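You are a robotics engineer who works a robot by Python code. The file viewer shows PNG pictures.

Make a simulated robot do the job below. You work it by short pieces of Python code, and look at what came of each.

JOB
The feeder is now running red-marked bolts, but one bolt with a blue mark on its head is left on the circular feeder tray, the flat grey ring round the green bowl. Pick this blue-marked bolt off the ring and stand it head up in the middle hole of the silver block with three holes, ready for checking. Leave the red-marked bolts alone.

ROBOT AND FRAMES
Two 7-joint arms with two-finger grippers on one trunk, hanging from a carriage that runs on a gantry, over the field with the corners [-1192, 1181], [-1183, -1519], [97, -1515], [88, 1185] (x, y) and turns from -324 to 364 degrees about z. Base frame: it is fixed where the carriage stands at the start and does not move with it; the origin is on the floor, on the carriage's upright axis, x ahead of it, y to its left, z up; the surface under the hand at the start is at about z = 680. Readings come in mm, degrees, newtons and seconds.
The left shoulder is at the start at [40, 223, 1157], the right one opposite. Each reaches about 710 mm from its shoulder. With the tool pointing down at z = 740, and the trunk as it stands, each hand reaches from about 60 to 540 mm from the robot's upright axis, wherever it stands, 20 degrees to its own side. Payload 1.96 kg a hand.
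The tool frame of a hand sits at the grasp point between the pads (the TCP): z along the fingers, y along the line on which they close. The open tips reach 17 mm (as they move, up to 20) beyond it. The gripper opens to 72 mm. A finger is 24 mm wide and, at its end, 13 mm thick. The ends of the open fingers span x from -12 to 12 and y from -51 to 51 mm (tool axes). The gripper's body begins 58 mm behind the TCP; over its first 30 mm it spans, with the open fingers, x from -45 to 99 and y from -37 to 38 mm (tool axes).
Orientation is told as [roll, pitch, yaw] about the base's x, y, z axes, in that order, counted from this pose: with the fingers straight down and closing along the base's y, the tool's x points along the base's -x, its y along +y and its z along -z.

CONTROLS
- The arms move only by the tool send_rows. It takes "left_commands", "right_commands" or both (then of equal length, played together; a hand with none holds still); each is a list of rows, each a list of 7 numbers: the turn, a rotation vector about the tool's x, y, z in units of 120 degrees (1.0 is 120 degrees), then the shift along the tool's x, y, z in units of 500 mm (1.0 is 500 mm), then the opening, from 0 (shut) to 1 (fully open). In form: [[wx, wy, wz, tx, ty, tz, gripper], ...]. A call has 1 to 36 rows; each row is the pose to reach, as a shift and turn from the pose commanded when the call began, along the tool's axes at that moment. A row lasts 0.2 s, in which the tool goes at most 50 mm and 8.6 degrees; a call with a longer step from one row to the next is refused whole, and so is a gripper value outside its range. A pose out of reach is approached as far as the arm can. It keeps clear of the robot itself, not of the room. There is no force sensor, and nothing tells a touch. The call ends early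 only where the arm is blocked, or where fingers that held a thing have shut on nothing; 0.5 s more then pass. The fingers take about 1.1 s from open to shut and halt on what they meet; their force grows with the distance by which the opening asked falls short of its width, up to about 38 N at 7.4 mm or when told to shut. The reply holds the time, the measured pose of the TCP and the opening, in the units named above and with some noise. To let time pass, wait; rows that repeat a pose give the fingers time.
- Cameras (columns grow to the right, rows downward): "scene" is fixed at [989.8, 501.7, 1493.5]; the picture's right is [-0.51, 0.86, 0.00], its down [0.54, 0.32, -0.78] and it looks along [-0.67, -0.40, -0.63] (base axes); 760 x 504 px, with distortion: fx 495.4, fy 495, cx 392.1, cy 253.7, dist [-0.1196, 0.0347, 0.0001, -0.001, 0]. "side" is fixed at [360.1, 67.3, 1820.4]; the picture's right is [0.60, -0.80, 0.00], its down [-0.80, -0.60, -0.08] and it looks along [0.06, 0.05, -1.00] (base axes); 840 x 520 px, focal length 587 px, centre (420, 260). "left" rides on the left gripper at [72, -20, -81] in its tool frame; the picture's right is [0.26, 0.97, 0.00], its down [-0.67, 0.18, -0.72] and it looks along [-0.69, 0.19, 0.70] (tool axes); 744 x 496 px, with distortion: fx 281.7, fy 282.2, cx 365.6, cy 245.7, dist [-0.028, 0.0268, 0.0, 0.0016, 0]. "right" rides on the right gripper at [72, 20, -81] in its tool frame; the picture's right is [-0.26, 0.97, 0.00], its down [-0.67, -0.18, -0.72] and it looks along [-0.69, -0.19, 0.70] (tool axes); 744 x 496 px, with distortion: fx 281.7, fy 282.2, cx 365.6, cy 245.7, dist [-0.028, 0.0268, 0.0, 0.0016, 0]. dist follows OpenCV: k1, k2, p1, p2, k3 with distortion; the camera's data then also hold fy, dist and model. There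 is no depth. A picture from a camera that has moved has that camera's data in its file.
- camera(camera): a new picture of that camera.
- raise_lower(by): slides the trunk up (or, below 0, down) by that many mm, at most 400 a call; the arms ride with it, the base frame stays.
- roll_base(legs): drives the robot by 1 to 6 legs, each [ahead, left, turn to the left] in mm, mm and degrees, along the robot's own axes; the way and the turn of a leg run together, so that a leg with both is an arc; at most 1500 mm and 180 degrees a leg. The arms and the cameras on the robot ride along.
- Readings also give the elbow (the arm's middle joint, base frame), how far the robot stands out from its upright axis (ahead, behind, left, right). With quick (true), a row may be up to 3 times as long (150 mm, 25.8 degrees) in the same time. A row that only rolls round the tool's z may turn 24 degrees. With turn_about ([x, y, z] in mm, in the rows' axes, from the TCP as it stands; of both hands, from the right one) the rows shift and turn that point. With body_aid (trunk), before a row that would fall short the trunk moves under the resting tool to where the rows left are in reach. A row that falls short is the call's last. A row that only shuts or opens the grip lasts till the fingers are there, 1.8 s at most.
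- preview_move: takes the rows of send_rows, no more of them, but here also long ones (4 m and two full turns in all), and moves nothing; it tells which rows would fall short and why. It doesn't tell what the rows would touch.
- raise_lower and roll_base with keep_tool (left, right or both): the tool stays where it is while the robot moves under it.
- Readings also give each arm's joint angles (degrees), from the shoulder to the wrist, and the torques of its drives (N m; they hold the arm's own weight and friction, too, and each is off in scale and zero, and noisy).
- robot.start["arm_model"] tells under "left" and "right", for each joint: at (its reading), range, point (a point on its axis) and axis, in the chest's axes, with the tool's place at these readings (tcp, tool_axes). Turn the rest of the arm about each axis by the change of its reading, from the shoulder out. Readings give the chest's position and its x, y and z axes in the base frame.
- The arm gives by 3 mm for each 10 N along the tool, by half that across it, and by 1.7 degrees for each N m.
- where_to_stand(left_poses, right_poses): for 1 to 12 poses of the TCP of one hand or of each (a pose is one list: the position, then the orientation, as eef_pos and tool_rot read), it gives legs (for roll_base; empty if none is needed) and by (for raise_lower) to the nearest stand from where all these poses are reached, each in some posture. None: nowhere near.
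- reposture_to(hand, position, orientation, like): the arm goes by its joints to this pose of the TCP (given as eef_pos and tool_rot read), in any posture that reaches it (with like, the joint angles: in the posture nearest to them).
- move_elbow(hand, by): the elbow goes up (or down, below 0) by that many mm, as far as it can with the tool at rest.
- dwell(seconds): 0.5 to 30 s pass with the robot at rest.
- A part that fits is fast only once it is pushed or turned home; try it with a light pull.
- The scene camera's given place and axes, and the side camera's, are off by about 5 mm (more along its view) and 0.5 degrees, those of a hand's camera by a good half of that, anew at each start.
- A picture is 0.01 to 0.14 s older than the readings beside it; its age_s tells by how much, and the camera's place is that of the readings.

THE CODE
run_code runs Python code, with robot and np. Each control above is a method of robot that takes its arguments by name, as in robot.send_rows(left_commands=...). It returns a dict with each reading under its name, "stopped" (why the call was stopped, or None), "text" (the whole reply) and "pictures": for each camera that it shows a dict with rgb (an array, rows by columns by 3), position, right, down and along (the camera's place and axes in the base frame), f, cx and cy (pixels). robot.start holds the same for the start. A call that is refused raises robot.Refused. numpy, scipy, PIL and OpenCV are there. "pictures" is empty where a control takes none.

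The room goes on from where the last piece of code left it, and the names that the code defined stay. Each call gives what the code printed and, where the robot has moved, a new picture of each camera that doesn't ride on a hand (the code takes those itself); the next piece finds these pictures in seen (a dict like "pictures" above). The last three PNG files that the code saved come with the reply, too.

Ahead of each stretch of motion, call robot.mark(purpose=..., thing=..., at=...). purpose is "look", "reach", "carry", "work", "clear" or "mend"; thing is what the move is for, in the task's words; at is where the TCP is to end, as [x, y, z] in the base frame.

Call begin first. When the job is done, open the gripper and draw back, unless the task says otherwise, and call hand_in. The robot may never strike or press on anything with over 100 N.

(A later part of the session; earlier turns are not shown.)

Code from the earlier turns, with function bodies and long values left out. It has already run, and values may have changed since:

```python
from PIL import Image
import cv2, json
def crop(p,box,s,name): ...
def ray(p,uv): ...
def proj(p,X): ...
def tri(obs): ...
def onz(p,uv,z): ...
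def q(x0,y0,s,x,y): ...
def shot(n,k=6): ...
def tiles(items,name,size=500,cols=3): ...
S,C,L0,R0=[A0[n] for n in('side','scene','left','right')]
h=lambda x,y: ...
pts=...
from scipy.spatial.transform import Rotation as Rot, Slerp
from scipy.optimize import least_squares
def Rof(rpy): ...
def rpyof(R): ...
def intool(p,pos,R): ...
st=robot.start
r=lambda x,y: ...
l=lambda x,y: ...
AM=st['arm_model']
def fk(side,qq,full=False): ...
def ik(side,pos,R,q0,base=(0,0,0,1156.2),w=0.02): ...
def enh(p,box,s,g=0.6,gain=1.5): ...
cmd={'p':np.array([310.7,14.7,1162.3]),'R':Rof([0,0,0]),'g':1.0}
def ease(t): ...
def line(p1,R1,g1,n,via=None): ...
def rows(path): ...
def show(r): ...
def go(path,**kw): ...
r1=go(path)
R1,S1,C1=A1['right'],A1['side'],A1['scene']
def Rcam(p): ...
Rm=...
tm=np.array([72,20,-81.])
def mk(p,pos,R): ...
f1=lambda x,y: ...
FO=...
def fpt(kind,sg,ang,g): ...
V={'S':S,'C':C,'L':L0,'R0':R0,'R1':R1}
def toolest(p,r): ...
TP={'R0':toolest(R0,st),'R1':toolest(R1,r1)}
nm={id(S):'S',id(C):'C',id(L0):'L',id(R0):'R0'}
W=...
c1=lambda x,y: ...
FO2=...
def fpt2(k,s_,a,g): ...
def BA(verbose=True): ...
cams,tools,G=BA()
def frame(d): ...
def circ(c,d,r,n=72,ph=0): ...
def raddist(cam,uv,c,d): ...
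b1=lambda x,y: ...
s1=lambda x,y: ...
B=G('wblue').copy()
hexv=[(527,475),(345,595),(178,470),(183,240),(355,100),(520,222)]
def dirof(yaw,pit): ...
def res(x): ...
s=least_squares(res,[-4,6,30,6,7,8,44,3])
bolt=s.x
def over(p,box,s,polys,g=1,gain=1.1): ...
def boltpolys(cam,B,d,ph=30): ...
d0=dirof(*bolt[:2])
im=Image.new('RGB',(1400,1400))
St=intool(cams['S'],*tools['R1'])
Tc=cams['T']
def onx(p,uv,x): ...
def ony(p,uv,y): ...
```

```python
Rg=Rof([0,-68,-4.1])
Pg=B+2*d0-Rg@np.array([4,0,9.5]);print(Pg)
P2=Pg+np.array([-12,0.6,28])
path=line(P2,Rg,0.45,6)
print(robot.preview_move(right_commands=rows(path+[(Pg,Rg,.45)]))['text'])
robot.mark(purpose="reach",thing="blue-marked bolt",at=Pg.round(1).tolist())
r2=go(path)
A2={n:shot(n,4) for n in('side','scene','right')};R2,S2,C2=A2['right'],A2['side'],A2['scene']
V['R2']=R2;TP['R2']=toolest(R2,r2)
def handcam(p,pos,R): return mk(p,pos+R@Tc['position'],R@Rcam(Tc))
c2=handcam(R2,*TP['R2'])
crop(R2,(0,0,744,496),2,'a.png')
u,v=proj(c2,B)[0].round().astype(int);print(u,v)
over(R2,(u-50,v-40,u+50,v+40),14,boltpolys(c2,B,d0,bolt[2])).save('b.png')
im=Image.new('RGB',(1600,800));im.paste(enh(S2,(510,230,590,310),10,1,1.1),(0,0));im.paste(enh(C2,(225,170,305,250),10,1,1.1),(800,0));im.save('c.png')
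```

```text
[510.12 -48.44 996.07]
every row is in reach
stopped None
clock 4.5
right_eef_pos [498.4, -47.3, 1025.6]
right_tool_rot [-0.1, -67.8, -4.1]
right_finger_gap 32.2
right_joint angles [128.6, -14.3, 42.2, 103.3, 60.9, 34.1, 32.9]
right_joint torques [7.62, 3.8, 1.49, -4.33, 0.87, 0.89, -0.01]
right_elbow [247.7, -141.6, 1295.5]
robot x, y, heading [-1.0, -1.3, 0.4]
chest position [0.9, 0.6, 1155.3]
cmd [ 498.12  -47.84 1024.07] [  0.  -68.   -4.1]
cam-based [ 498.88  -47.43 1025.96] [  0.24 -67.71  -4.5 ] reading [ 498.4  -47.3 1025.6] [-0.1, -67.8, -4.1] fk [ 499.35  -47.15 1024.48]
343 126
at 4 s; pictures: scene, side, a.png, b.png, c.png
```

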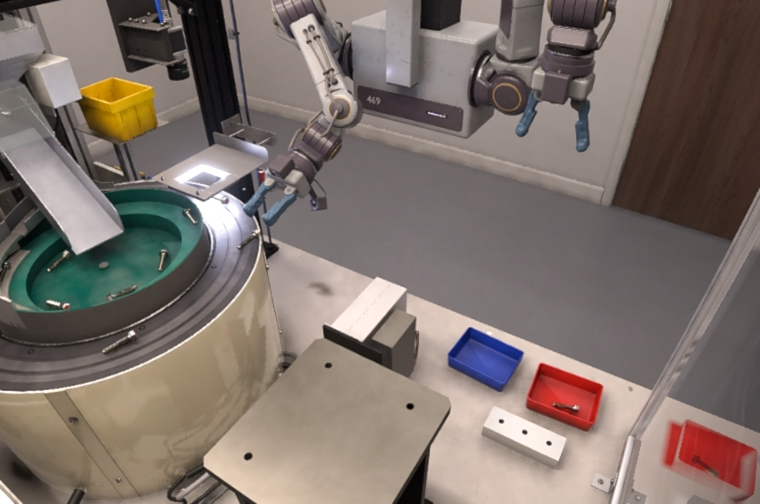

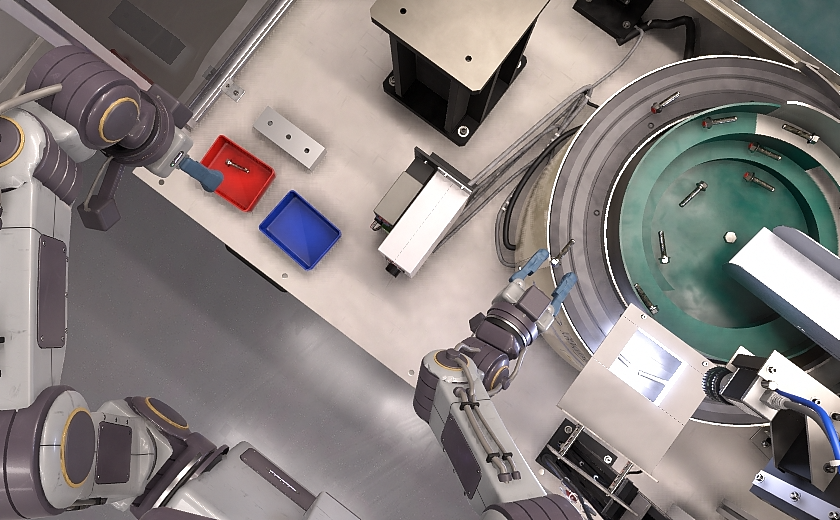

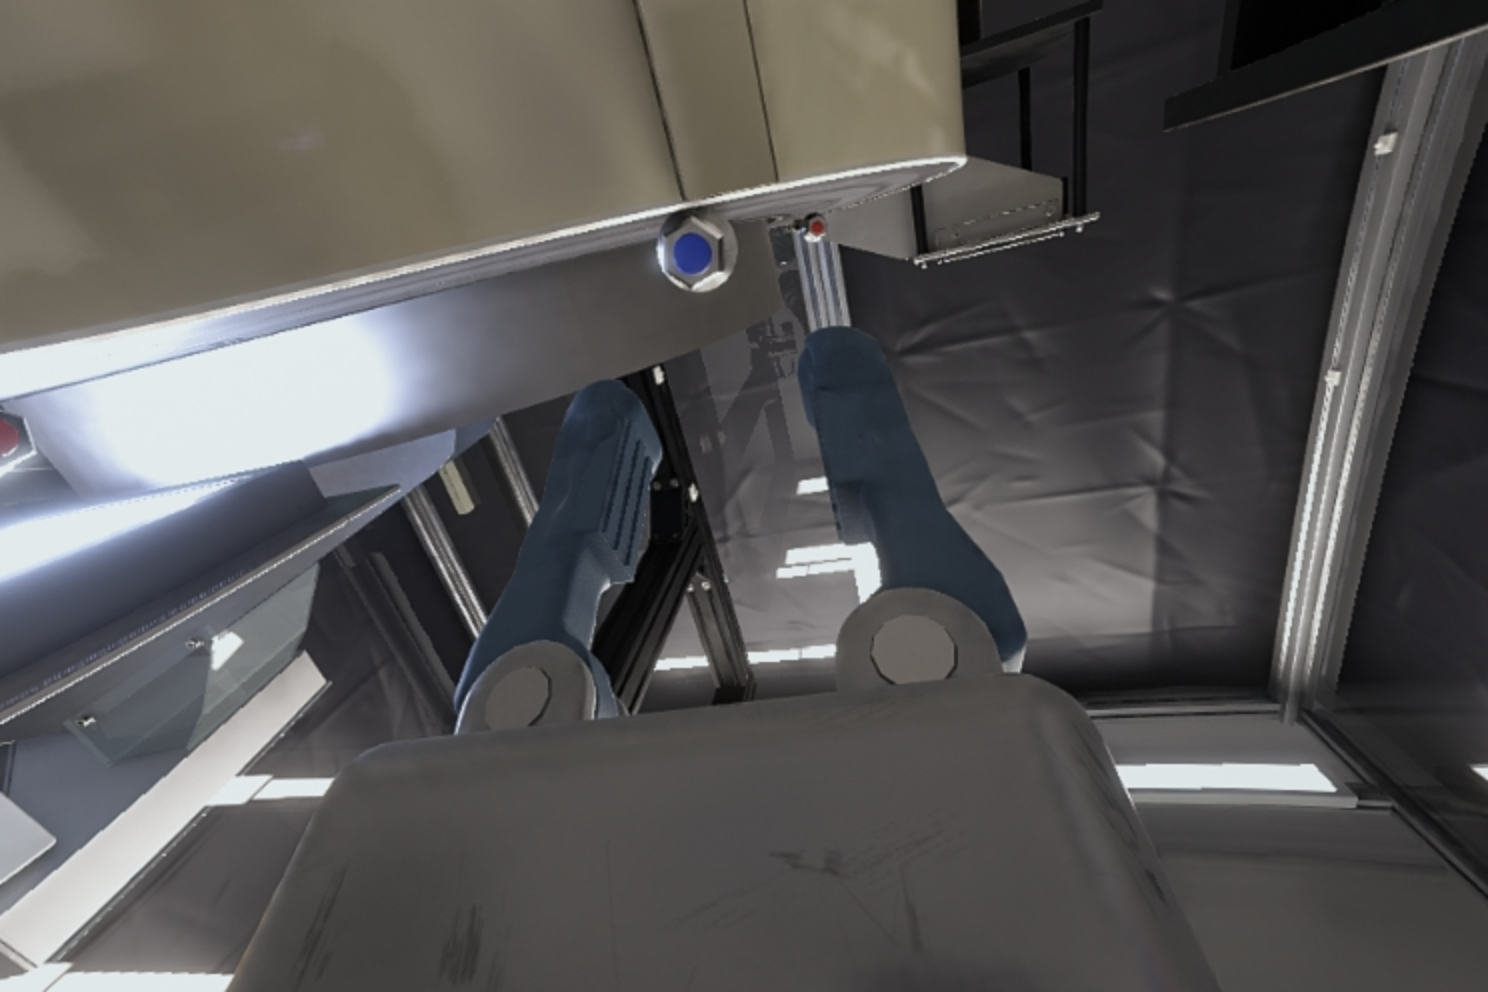

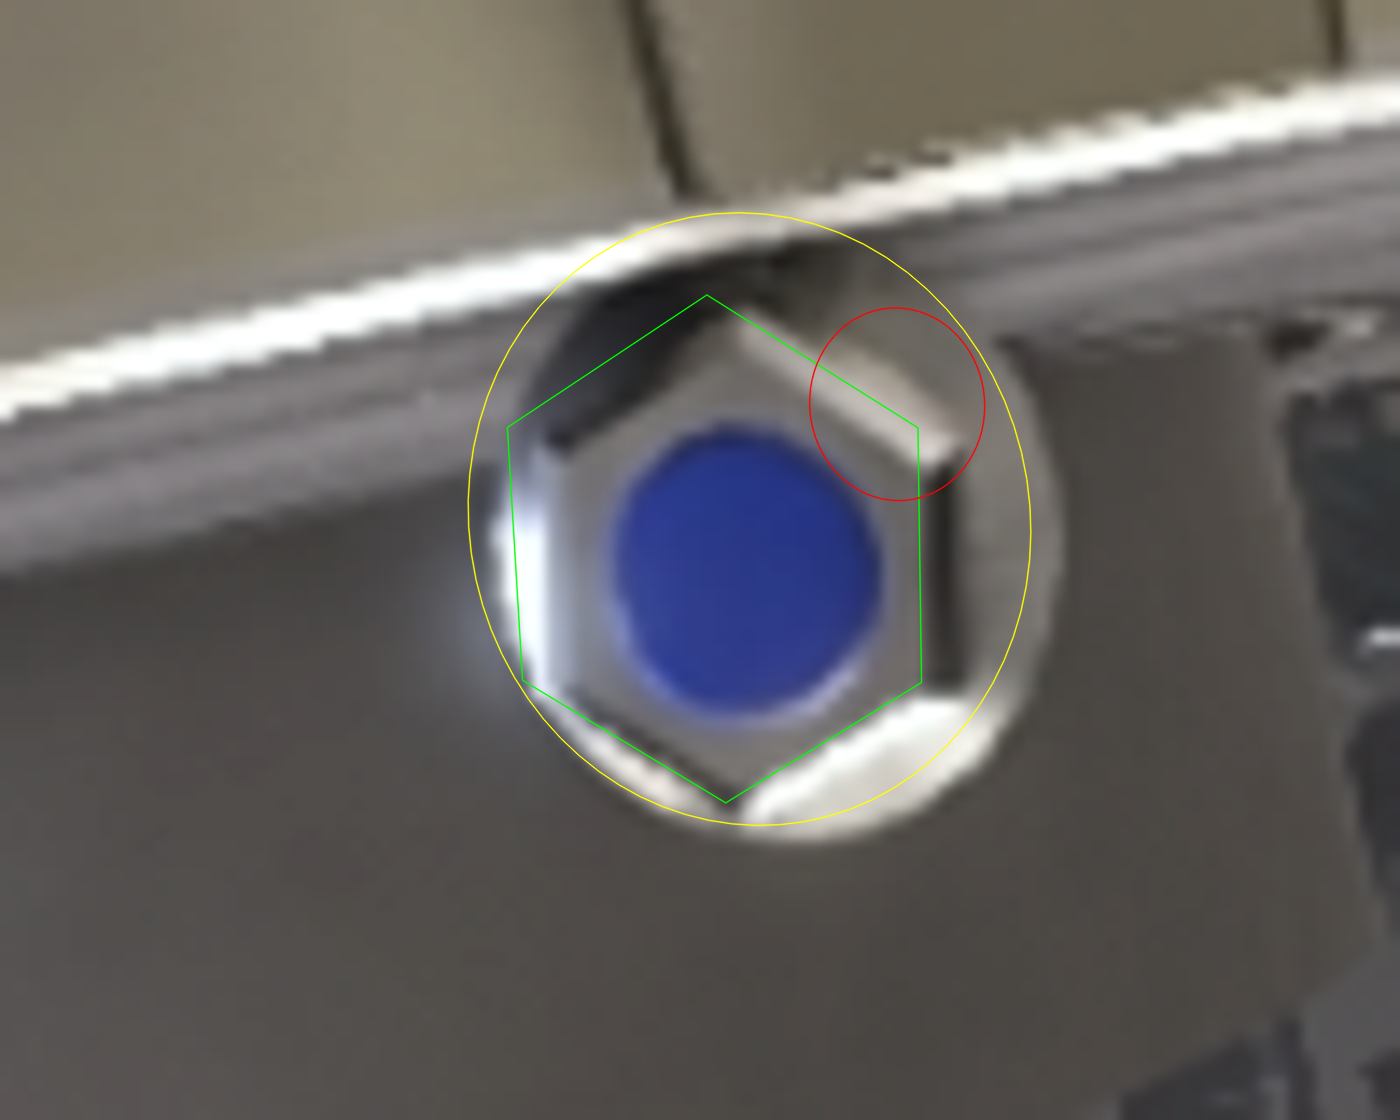

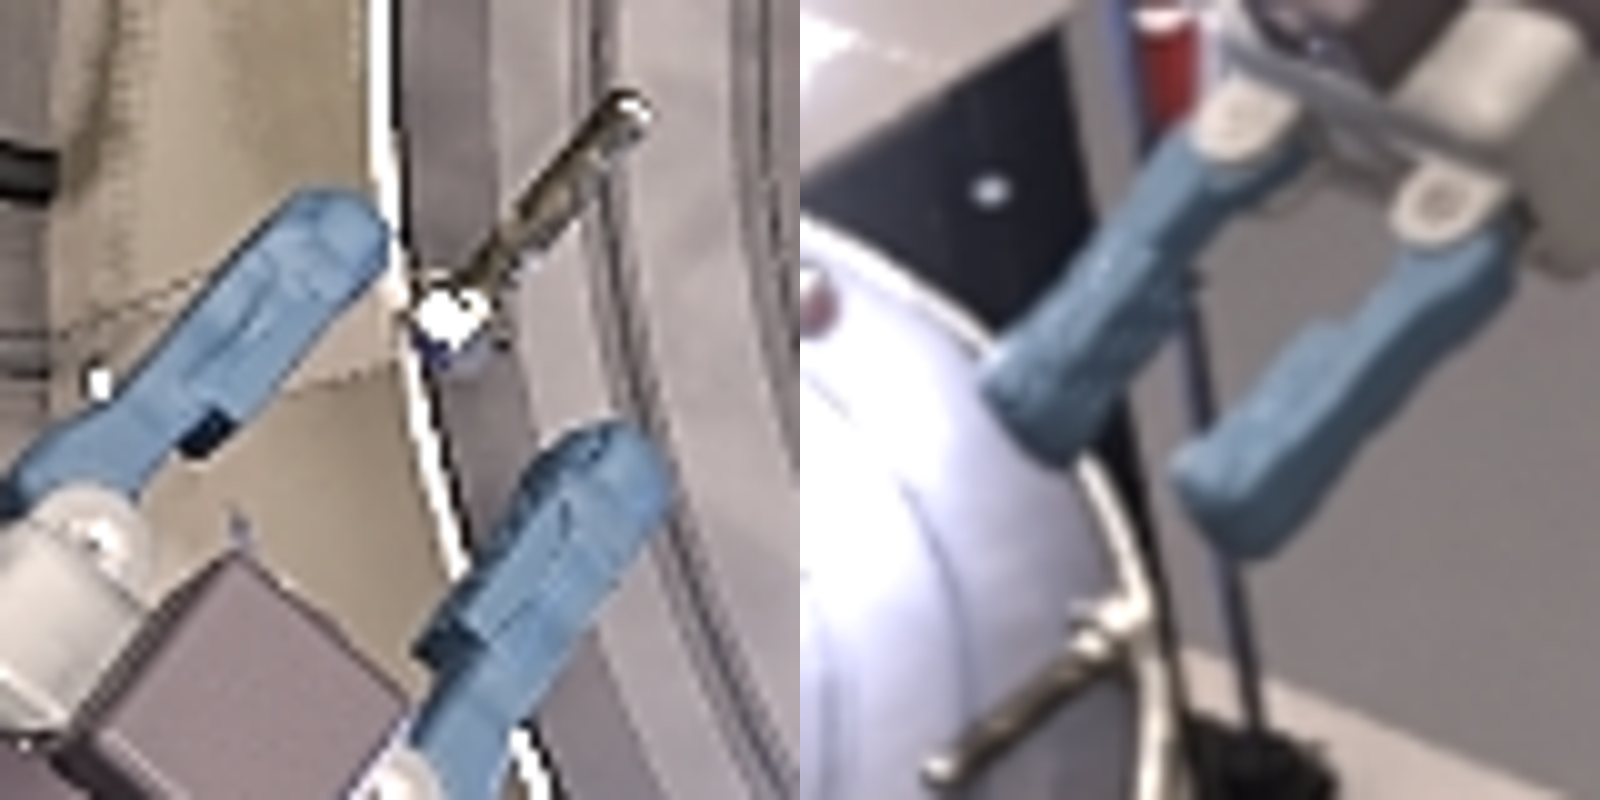

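```python
b2=lambda x,y:q(293,86,14,x,y)
def blob(p,uv,r,fn):
    u,v=np.round(uv).astype(int);a=p['rgb'][v-r:v+r+1,u-r:u+r+1].astype(float);w=fn(a)
    yy,xx=np.mgrid[v-r:v+r+1,u-r:u+r+1];return np.array([(w*xx).sum(),(w*yy).sum()])/w.sum(),w.sum()
bl=lambda a:np.clip((a[...,2]-a[...,0]-25)/40,0,1); rd=lambda a:np.clip((a[...,0]-a[...,2]-25)/40,0,1)
print(blob(R2,b2(746,572),12,bl),b2(746,572),blob(R1,b1(345,343),11,bl),b1(345,343),blob(R2,h(817,227),6,rd))
W['blue'].append(('R2',b2(746,572),.3));W['red'].append(('R2',tuple(blob(R2,h(817,227),6,rd)[0]),.3))
W['clip1']=[('R1',h(1340,274),.6),('R2',h(1385,143),.6),('R0',h(1241,692),.8)]
W['clip2']=[('R1',h(1343,481),.6),('R2',h(1333,378),.6),('R0',h(1364,866),.8)]
W['clip3']=[('R1',h(678,456),.6),('R2',h(659,374),.6)]
c2f=lambda x,y:q(225,170,10,x-800,y);s2=lambda x,y:q(510,230,10,x,y)
FO2+=[('C','R2','capb',-1,c2f(1240,118),.6),('C','R2','capb',1,c2f(1442,200),.6),('C','R2','f',1,c2f(1315,325),.8),('S','R2','f',1,s2(238,423),.8),('S','R2','f',-1,s2(452,622),.8)]
FO2+=[('R2','R2',k,s_,uv,1.2) for k,s_,i,uv in FO if i==1 and k!='cap']
cams,tools,G=BA();Tc=cams['T'];B=G('wblue').copy()
print('tool',tools['R2'][0],rpyof(tools['R2'][1]))
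p,R=tools['R2'];print('B in tool',R.T@(B-p))
print('mark r',[round(raddist(cams['R2'],b2(*v),B,d0),2) for v in[(610,572),(883,572),(740,422),(750,722)]])
print('flange r',[round(raddist(cams['R2'],b2(*v),B+7.4*d0,d0),2) for v in[(495,530),(1065,540),(800,843),(1000,740),(1015,365)]])
for v in[(690,262),(300,350),(1100,172)]:
    o,w=ray(cams['R2'],b2(*v));c=G('wbowl_c')[:2]
    for rr in(267,271):
        t=np.roots([w[:2]@w[:2],2*w[:2]@(o[:2]-c),(o[:2]-c)@(o[:2]-c)-rr*rr]).min();print('lip',rr,o+w*t)
for v in[(400,100),(403,200),(430,400),(465,540)]: print('rim inner r',np.linalg.norm(onz(cams['S'],s2(*v),981)[:2]-c))
# lowest finger point (silhouette ray at the bulb's distance)
for v in[(985,65),(420,200)]:
    o,w=ray(cams['R2'],f1(*v))
    for dx in(5,8,11): print(v,dx,o+w*(p[0]+dx-o[0])/w[0]-p)
```

```text
(array([345.26, 126.78]), np.float64(303.575)) (345.82142857142856, 126.39285714285714) (array([346.77,  79.44]), np.float64(196.225)) (347.09375, 78.96875) (array([408.14, 113.48]), np.float64(26.1))
S [-1.54 -1.77  3.07  0.18  0.1  -0.05] [2.39 2.23 2.23 0.14 0.17 0.13]
C [ 1.3  -1.18  2.47  0.37  0.45  0.29] [2.56 2.39 2.49 0.14 0.19 0.15]
L [ 2.16 -1.06 -0.86  0.05  0.1   0.28] [1.59 1.48 1.23 0.13 0.16 0.14]
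M [-1.4  -0.14 -0.79 -0.19 -0.37 -0.25] [0.76 0.33 1.08 0.12 0.19 0.14]
g [  9.15  25.01 -50.56   7.17  -5.76  28.87] [0.55 0.33 1.02 0.17 0.29 0.42]
R0 [-0.17 -0.04 -0.01  0.08 -0.02 -0.1 ] [0.45 0.41 0.43 0.11 0.09 0.11]
aR0 [19.27 19.12] [0.58 0.55]
R1 [ 0.77  0.67  0.27 -0.56  0.06 -0.12] [0.6  0.48 0.39 0.34 0.1  0.12]
aR1 [-0.13  0.13] [0.24 0.24]
R2 [-0.59 -0.39 -0.28 -0.   -0.11  0.42] [0.58 0.44 0.41 0.1  0.12 0.17]
aR2 [-0.15  0.11] [0.69 0.62]
whole_mid [461.47 467.08 713.43] [1.78 1.7  2.41]
whole_l [461.42 512.13 714.23] [1.82 1.83 2.47]
whole_r [461.15 421.94 712.94] [1.74 1.57 2.36]
wped_h1 [686.2  228.64 990.21] [1.45 1.12 1.3 ]
wped_h2 [685.73 348.29 990.77] [1.53 1.33 1.37]
wbowl_c [ 708.11 -232.94  970.62] [1.61 1.27 1.61]
wtablehole [241.98 621.09 685.63] [2.07 2.35 3.43]
wctrl_fr [388.88 112.53 862.25] [1.37 1.08 2.07]
wctrl_fl [388.72 178.93 863.03] [1.4  1.1  2.18]
wringscrew [617.22 -55.65 980.97] [1.28 0.75 1.07]
wblue [515.86 -48.45 989.55] [1.11 0.52 0.85]
wred [785.24 -31.71 990.29] [1.67 0.96 1.2 ]
wred2 [ 471.97 -172.24  990.61] [1.42 1.63 1.35]
wscrew_hi [520.53 -37.72 918.75] [1.3  0.94 1.52]
wscrew_lo [520.56 -36.69 745.9 ] [1.62 1.26 2.3 ]
wclip1 [ 977.34  387.02 1043.51] [7.32 4.2  2.26]
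wclip2 [ 913.12  346.8  1200.06] [6.16 3.29 2.27]
wclip3 [1203.78 -303.55 1129.9 ] [45.48 16.01  7.07]
('ctrl_fr', 'S') [-0.34 -3.54]
('red', 'R1') [1.05 3.2 ]
('red', 'L') [ 0.63 -2.16]
('red', 'R2') [-6.03 -0.12]
('clip1', 'R1') [ -1.34 -13.09]
('clip1', 'R0') [-0.53 45.17]
('clip2', 'R1') [ -1.03 -18.96]
('clip2', 'R2') [6.94 0.93]
('clip2', 'R0') [-1.31 64.94]
('R1', 'R1', 'n', -1) [-2.58 -0.86]
('R0', 'R0', 'n', -1) [1.18 2.44]
('R0', 'R0', 'f', -1) [-0.62 -1.8 ]
('R2', 'R2', 'n', -1) [-1.69 -0.57]
tool [ 498.05  -47.75 1025.5 ] [  0.09 -67.87  -3.89]
B in tool [26.59  0.47 30.05]
mark r [np.float64(3.88), np.float64(3.95), np.float64(3.92), np.float64(4.04)]
flange r [np.float64(8.57), np.float64(8.69), np.float64(8.76), np.float64(8.78), np.float64(8.66)]
lip 267 [515.74 -47.79 981.53]
lip 271 [511.19 -46.76 981.89]
lip 267 [507.52 -56.72 981.56]
lip 271 [503.37 -55.39 981.91]
lip 267 [526.19 -37.51 981.48]
lip 271 [521.05 -36.86 981.85]
rim inner r 265.0096752670696
rim inner r 265.49464650414353
rim inner r 265.83154523221714
rim inner r 265.70709059621356
(985, 65) 5 [  5.    24.36 -18.01]
(985, 65) 8 [  8.    24.29 -17.54]
(985, 65) 11 [ 11.    24.23 -17.07]
(420, 200) 5 [  5.   -20.85 -17.42]
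(420, 200) 8 [  8.   -22.2  -16.94]
(420, 200) 11 [ 11.   -23.55 -16.45]
at 4 s; pictures: none, as the robot has not moved
```

```python
W['clip1']=W['clip1'][:2];W['clip2']=W['clip2'][:2]
cams,tools,G=BA();Tc=cams['T'];B=G('wblue').copy()
print('tool',tools['R2'][0],rpyof(tools['R2'][1]))
p,R=tools['R2'];print('B in tool',R.T@(B-p))
print('mark r',[round(raddist(cams['R2'],b2(*v),B,d0),2) for v in[(610,572),(883,572),(740,422),(750,722)]])
print('flange r',[round(raddist(cams['R2'],b2(*v),B+7.4*d0,d0),2) for v in[(495,530),(1065,540),(800,843),(1000,740),(1015,365)]])
for v in[(690,262),(300,350),(1100,172)]:
    o,w=ray(cams['R2'],b2(*v));c=G('wbowl_c')[:2]
    t=np.roots([w[:2]@w[:2],2*w[:2]@(o[:2]-c),(o[:2]-c)@(o[:2]-c)-267**2]).min();print('lip',o+w*t)
for v in[(985,65),(420,200)]:
    o,w=ray(cams['R2'],f1(*v))
    for dx in(5,8,11): print(v,dx,o+w*(p[0]+dx-o[0])/w[0]-p)
print('shift',B+2*d0-R@np.array([4,0,9.5])-p)
```

```text
S [-1.23 -0.82  2.42  0.07  0.14 -0.03] [2.38 2.15 2.18 0.14 0.17 0.12]
C [ 1.16 -0.79  1.6   0.27  0.42  0.26] [2.5  2.29 2.39 0.13 0.19 0.14]
L [ 1.65 -1.34 -1.71 -0.05  0.14  0.3 ] [1.5  1.52 1.29 0.13 0.16 0.13]
M [-1.68  0.15 -0.89 -0.04 -0.28 -0.13] [0.73 0.31 1.04 0.1  0.18 0.12]
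g [  8.85  25.07 -50.56   7.13  -5.84  28.7 ] [0.52 0.33 0.98 0.17 0.29 0.4 ]
R0 [-0.12  0.26  0.01  0.03  0.01  0.02] [0.44 0.44 0.43 0.09 0.09 0.09]
aR0 [19.33 19.16] [0.59 0.56]
R1 [ 0.19  0.17  0.27  0.01 -0.11 -0.05] [0.4  0.35 0.38 0.09 0.1  0.07]
aR1 [-0.15  0.15] [0.25 0.25]
R2 [-0.15 -0.34 -0.23 -0.03  0.02  0.01] [0.41 0.36 0.4  0.1  0.09 0.08]
aR2 [-0.14  0.08] [0.69 0.62]
whole_mid [460.94 466.2  710.97] [1.69 1.66 2.34]
whole_l [460.89 511.32 711.59] [1.73 1.79 2.39]
whole_r [460.62 420.98 710.64] [1.66 1.53 2.29]
wped_h1 [685.8  228.03 989.01] [1.4  1.07 1.24]
wped_h2 [685.35 347.69 989.19] [1.47 1.29 1.3 ]
wbowl_c [ 707.78 -233.36  970.85] [1.55 1.21 1.59]
wtablehole [241.02 620.57 682.58] [1.96 2.31 3.33]
wctrl_fr [388.38 111.58 861.57] [1.33 1.05 2.05]
wctrl_fl [388.22 178.03 862.13] [1.36 1.07 2.14]
wringscrew [616.88 -56.05 980.92] [1.24 0.68 1.05]
wblue [515.48 -48.5  989.67] [1.06 0.44 0.81]
wred [784.88 -32.55 989.96] [1.61 0.81 1.12]
wred2 [ 471.57 -172.65  989.29] [1.35 1.56 1.11]
wscrew_hi [520.1  -38.45 918.51] [1.26 0.91 1.51]
wscrew_lo [520.12 -37.98 745.18] [1.58 1.22 2.28]
wclip1 [1319.46  611.91 1069.44] [44.72 30.34  3.93]
wclip2 [1306.78  603.79 1349.99] [43.51 29.52 15.73]
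wclip3 [1210.41 -311.83 1128.98] [39.72 14.26  5.99]
('ctrl_fr', 'S') [-0.37 -3.47]
('red', 'L') [ 0.27 -1.94]
('R1', 'R1', 'n', -1) [-2.64 -0.88]
('R0', 'R0', 'n', -1) [1.2  2.29]
('R0', 'R0', 'f', -1) [-0.6 -2. ]
('R2', 'R2', 'n', -1) [-1.77 -0.59]
tool [ 498.48  -47.7  1025.55] [ -0.01 -67.74  -4.21]
B in tool [26.76  0.46 29.34]
mark r [np.float64(3.86), np.float64(3.94), np.float64(3.9), np.float64(4.02)]
flange r [np.float64(8.63), np.float64(8.57), np.float64(8.7), np.float64(8.66), np.float64(8.56)]
lip [515.7  -47.91 981.66]
lip [507.52 -56.78 981.71]
lip [526.06 -37.75 981.59]
(985, 65) 5 [  5.    24.23 -17.92]
(985, 65) 8 [  8.    24.14 -17.46]
(985, 65) 11 [ 11.    24.04 -17.  ]
(420, 200) 5 [  5.   -21.11 -17.28]
(420, 200) 8 [  8.   -22.49 -16.8 ]
(420, 200) 11 [ 11.   -23.88 -16.32]
shift [ 11.73  -0.39 -28.77]
at 4 s; pictures: none, as the robot has not moved
```

```python
sil=[(1,0,f1(*v)) for v in[(1090,95),(1040,70),(985,65),(945,75),(915,100),(900,135),(893,170),(897,215),(908,265),(922,305)]]
sil+=[(-1,0,f1(*v)) for v in[(320,270),(345,228),(385,205),(425,198),(460,215),(495,245),(520,290),(545,340),(556,380),(550,410)]]
sil+=[(-1,19.25,q(230,195,12,*v)) for v in[(165,205),(260,130),(380,95),(480,150),(560,205),(640,340),(705,470),(715,530)]]
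sil+=[(1,19.25,q(440,145,10,*v)) for v in[(565,210),(450,130),(330,98),(230,118),(135,235),(112,340),(113,440)]]
def toF(sg,ang,o,v):
    g=G('g');a=np.radians(ang);M=np.array([[1,0,0],[0,np.cos(a),-np.sin(a)],[0,np.sin(a),np.cos(a)]]);m=np.array([1,sg,1]);c=np.array([0,g[1],g[2]])
    return M@(o*m-c)+c,M@(v*m)
rs=[toF(sg,a,*ray(Tc,uv)) for sg,a,uv in sil]
ts=np.linspace(85,165,500)
def sdf(X,x):
    yc,zc,a,b,c,n1,n2,xc=x;Q=np.abs(X-[xc,yc,zc])/[a,b,c]
    return (Q[...,0]**n1+(Q[...,1]**n2+Q[...,2]**n2)**(n1/n2))**(1/n1)-1
s=least_squares(lambda x:[8*sdf(o+np.outer(ts,v),x).min() for o,v in rs]+[(x[2]-12)*.5,x[7]*.3,(x[1]+x[4]-20)*.3],[24,11,12,8,9,4,2.2,0]);print(s.x,s.fun)
bulb=s.x
for (o,v) in rs[4:10]: print([ (o+v*(z-o[2])/v[2]).round(1) for z in (11,)])
# lowest point of the fitted bulb for several pitches
gx=np.stack(np.meshgrid(np.arange(-14,15,.25),[bulb[0]],np.arange(0,24,.25)),-1).reshape(-1,3);gx=gx[sdf(gx,bulb)<0]
for a in(60,68,74,80):
    w=gx@Rof([0,-a,0]).T;i=w[:,2].argmin();print(a,gx[i],w[i])
```

```text
[24.03 11.39 11.9   8.47  8.09  3.29  1.59  0.6 ] [ 0.47  0.01 -0.12  0.08  0.04 -0.38 -0.47 -0.46 -0.45 -0.37 -0.02  0.15
  0.01  0.08 -0.24 -0.2  -0.35 -0.2  -0.19 -0.18 -0.17  0.    0.7   0.33
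  0.76  0.4   0.23  0.21 -0.43 -0.68 -0.15  0.36  0.07  0.23  0.35 -0.05
  0.18 -0.16]
[array([13.1, 19.2, 11. ])]
[array([10.4, 17.6, 11. ])]
[array([ 7.5, 16.5, 11. ])]
[array([ 3.3, 16.1, 11. ])]
[array([-1.9, 16.1, 11. ])]
[array([-6.3, 16.5, 11. ])]
60 [11.75 24.03 16.25] [  8.2   24.03 -18.3 ]
68 [12.   24.03 15.75] [ 10.11  24.03 -17.03]
74 [12.   24.03 15.75] [ 11.83  24.03 -15.88]
80 [12.25 24.03 14.75] [ 12.4   24.03 -14.63]
at 4 s; pictures: none, as the robot has not moved
```

```python
Rg=Rof([0,-75,-4.1]);Pg=np.array([509.3,-48.05,997.7])
path=line(Pg-[.3,.3,1.3],Rg,0.33,6)
pv=robot.preview_move(right_commands=rows(path))['text'];print(pv)
assert 'every row' in pv
robot.mark(purpose="reach",thing="blue-marked bolt",at=Pg.tolist())
r3=go(path)
A3={n:shot(n,4) for n in('side','scene','right')};R3,S3,C3=A3['right'],A3['side'],A3['scene']
tp3=toolest(R3,r3);c3=handcam(R3,*tp3)
u,v=proj(c3,B)[0].round().astype(int);print(u,v)
over(R3,(u-70,v-50,u+70,v+50),10,boltpolys(c3,B,d0,bolt[2]),.8,1.2).save('b.png')
im=Image.new('RGB',(1600,800));im.paste(enh(S3,(510,230,590,310),10,1,1.1),(0,0));im.paste(enh(C3,(225,185,305,265),10,1,1.1),(800,0));im.save('c.png')
```

```text
every row is in reach
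stopped None
clock 6.1
right_eef_pos [510.2, -47.4, 996.3]
right_tool_rot [-0.8, -75.1, -3.6]
right_finger_gap 24.0
right_joint angles [115.9, -15.3, 41.8, 96.1, 70.0, 47.4, 35.6]
right_joint torques [8.1, 2.29, 1.5, -3.9, 0.9, 0.89, 0.03]
right_elbow [272.4, -136.1, 1246.4]
robot x, y, heading [-1.0, -1.3, 0.4]
chest position [0.9, 0.6, 1155.5]
cmd [509.   -48.35 996.4 ] [ -0.  -75.   -4.1]
cam-based [510.4  -47.15 998.48] [ -0.61 -74.9   -3.69] reading [510.2 -47.4 996.3] [-0.8, -75.1, -3.6] fk [510.19 -46.57 996.22]
356 202
at 6 s; pictures: scene, side, b.png, c.png
```

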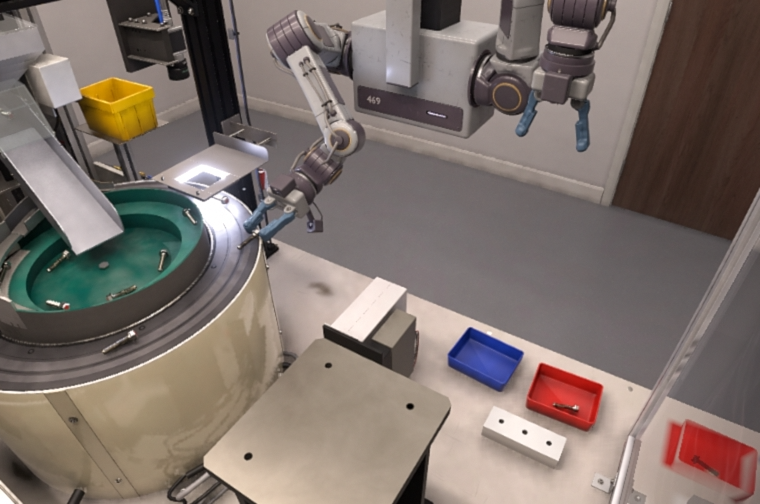

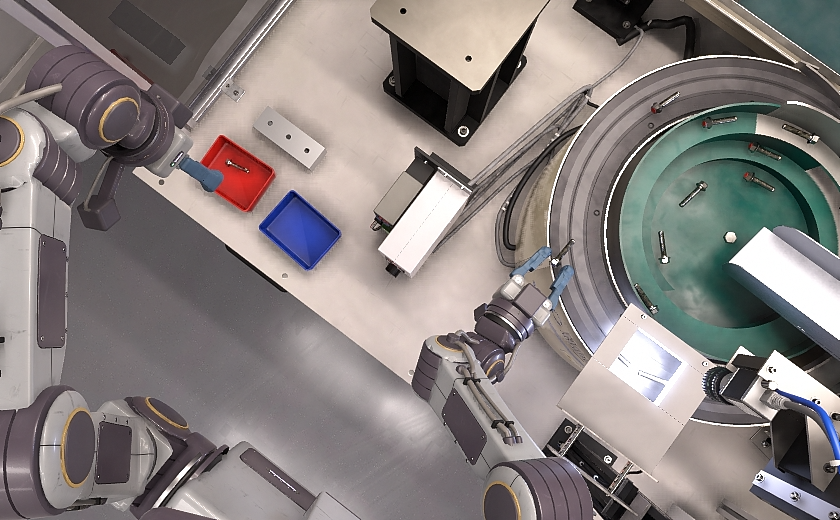

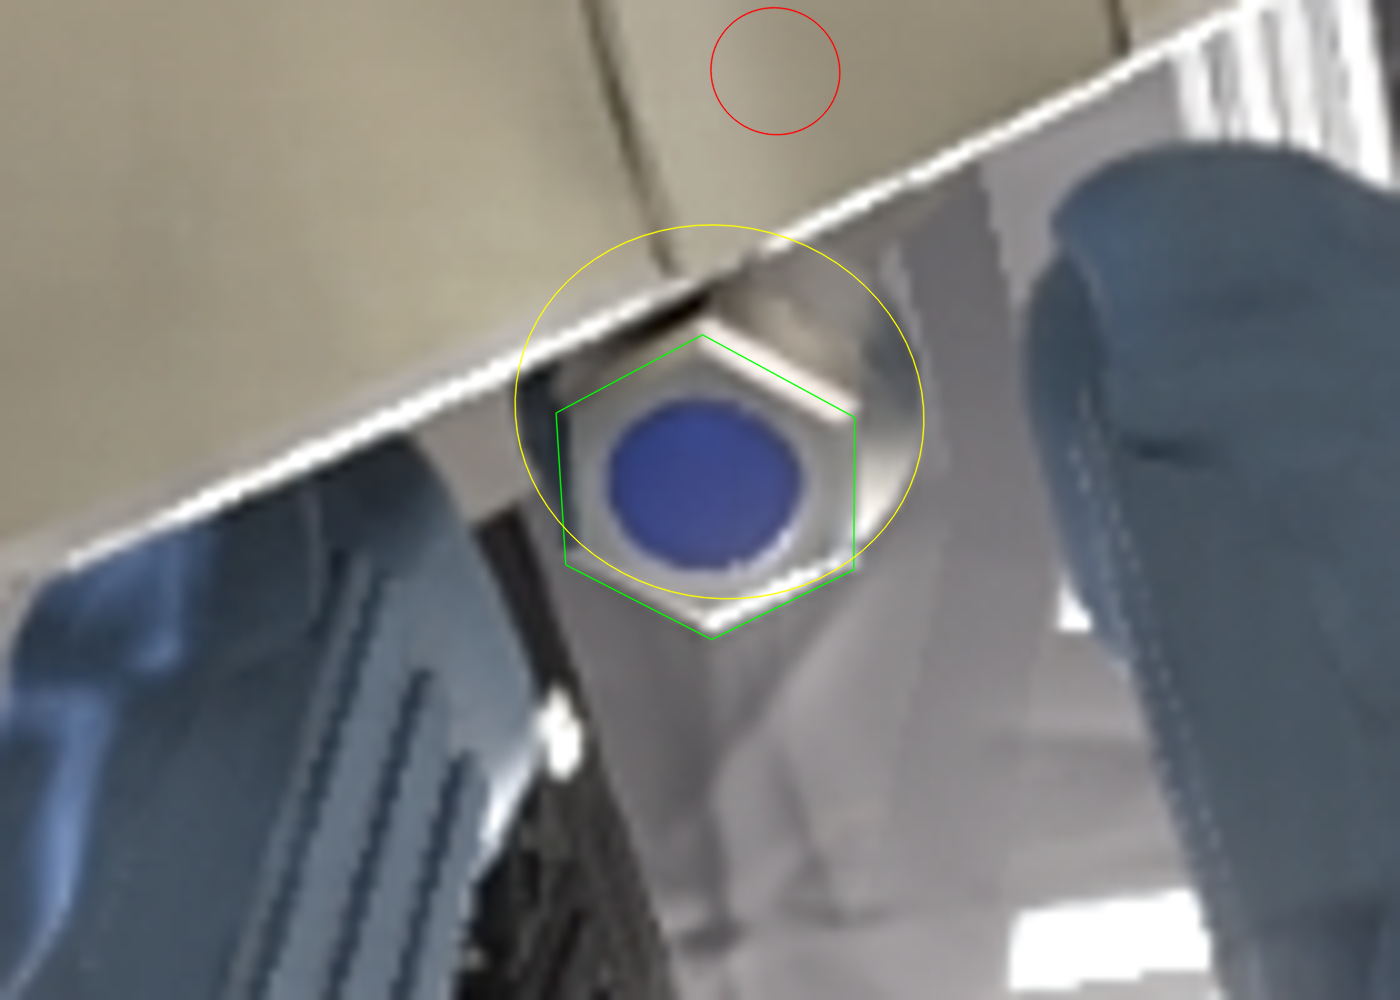

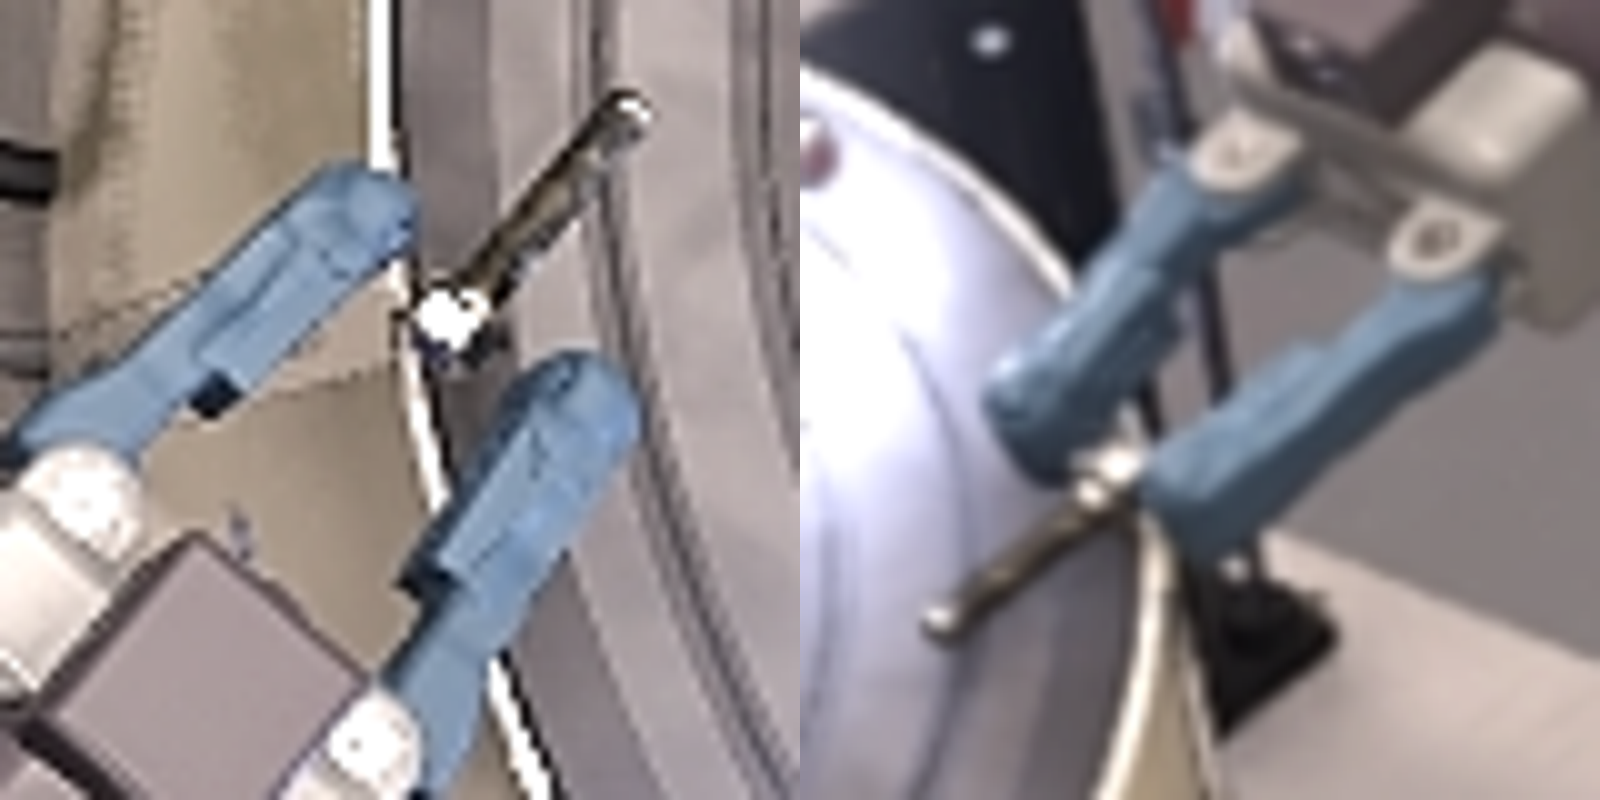

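```python
print('B in tool',tp3[1].T@(B-tp3[0]),tp3[1].T@d0)
pc=cmd['p']+[-0.7,-0.6,0]
robot.mark(purpose="reach",thing="blue-marked bolt",at=pc.round(1).tolist())
r4=go([(pc,Rg,0.27),(pc,Rg,0.2),(pc,Rg,0.1),(pc,Rg,0.0)])
A4={n:shot(n,4) for n in('side','scene','right')};R4,S4,C4=A4['right'],A4['side'],A4['scene']
tp4=toolest(R4,r4);c4=handcam(R4,*tp4)
over(R4,(286,142,426,252),10,boltpolys(c4,B,d0,bolt[2]),.8,1.2).save('b.png')
im=Image.new('RGB',(1600,800));im.paste(enh(S4,(510,230,590,310),10,1,1.1),(0,0));im.paste(enh(C4,(225,185,305,265),10,1,1.1),(800,0));im.save('c.png')
```

```text
B in tool [ 6.1  -0.8   7.08] [-0.17  0.01  0.99]
stopped None
clock 7.5
right_eef_pos [509.2, -47.9, 995.7]
right_tool_rot [-0.7, -74.9, -3.5]
right_finger_gap 13.6
right_joint angles [116.0, -15.2, 41.7, 96.5, 70.1, 47.6, 35.9]
right_joint torques [8.52, 2.93, 1.55, -3.22, 0.79, 0.87, 0.0]
right_elbow [271.1, -139.3, 1244.9]
robot x, y, heading [-1.0, -1.3, 0.4]
chest position [0.9, 0.6, 1155.5]
cmd [508.3  -48.95 996.4 ] [ -0.  -75.   -4.1]
cam-based [508.57 -49.98 997.73] [ -0.54 -75.    -3.65] reading [509.2 -47.9 995.7] [-0.7, -74.9, -3.5] fk [509.56 -47.65 996.29]
at 8 s; pictures: scene, side, b.png, c.png
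```

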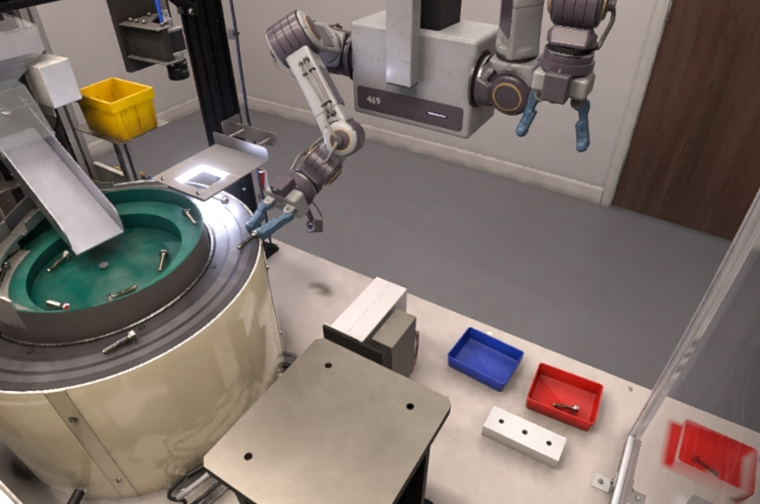

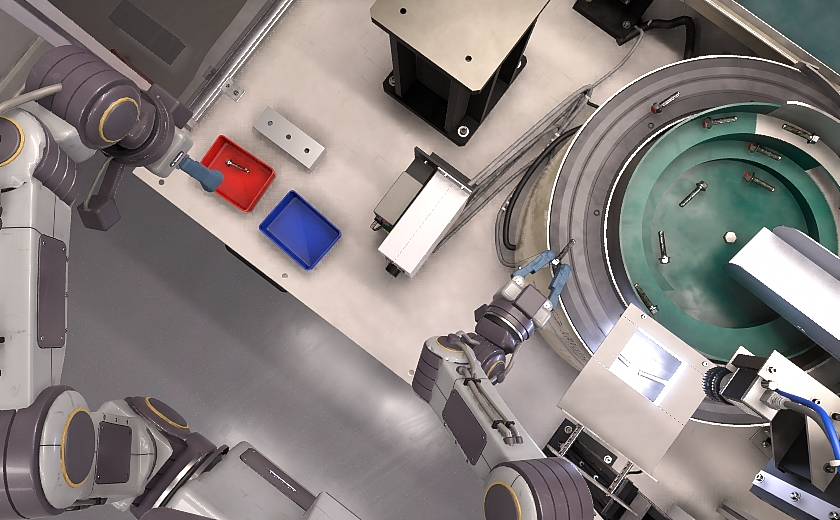

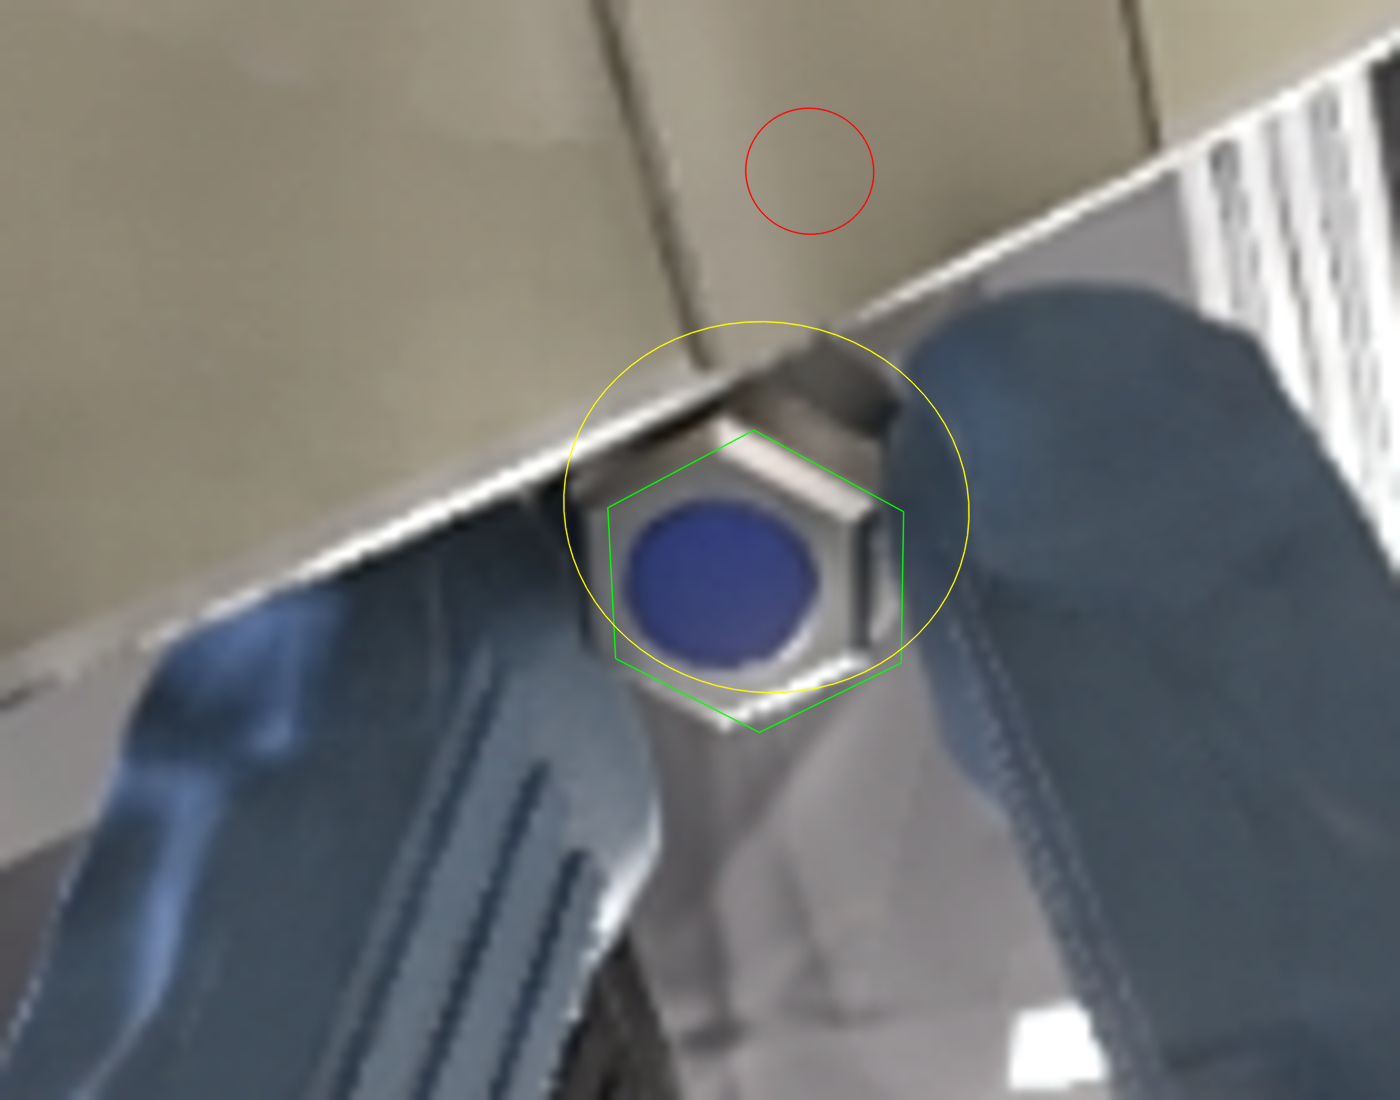

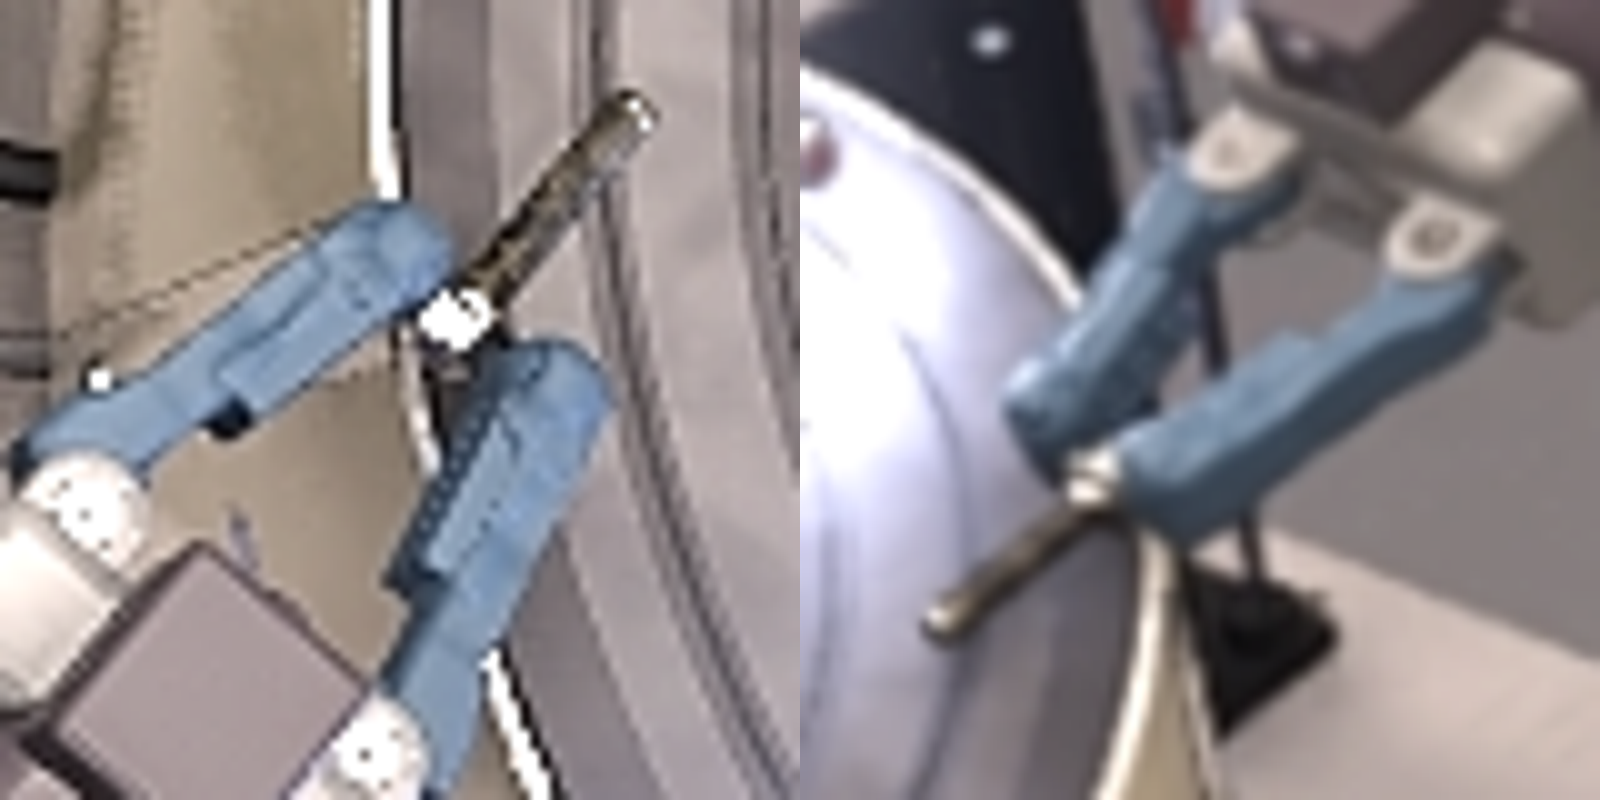

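```python
robot.mark(purpose="carry",thing="blue-marked bolt",at=[506,-49,1022])
r5=go(line([506,-49,1022],Rg,0.0,4))
A5={n:shot(n,4) for n in('side','scene','right')};R5,S5,C5=A5['right'],A5['side'],A5['scene']
tp5=toolest(R5,r5)
Bt=np.array([6.1,-0.15,7.6]);dt=tp3[1].T@d0
over(R5,(286,132,426,252),10,boltpolys(Tc,Bt,dt,30),.8,1.2).save('b.png')
im=Image.new('RGB',(1600,800));im.paste(enh(S5,(515,230,595,310),10,1,1.1),(0,0));im.paste(enh(C5,(225,175,305,255),10,1,1.1),(800,0));im.save('c.png')
```

```text
stopped None
clock 8.8
right_eef_pos [507.3, -48.1, 1023.1]
right_tool_rot [-0.7, -75.0, -3.6]
right_finger_gap 13.6
right_joint angles [120.7, -13.5, 44.3, 99.5, 70.5, 45.1, 34.8]
right_joint torques [8.53, 3.07, 2.05, -3.44, 0.92, 0.79, -0.01]
right_elbow [263.0, -143.1, 1264.2]
robot x, y, heading [-1.0, -1.3, 0.4]
chest position [0.9, 0.6, 1155.5]
cmd [ 506.  -49. 1022.] [ -0.  -75.   -4.1]
cam-based [ 506.61  -48.85 1024.32] [ -0.29 -74.95  -3.9 ] reading [ 507.3  -48.1 1023.1] [-0.7, -75.0, -3.6] fk [ 507.44  -47.49 1022.19]
at 9 s; pictures: scene, side, b.png, c.png
```

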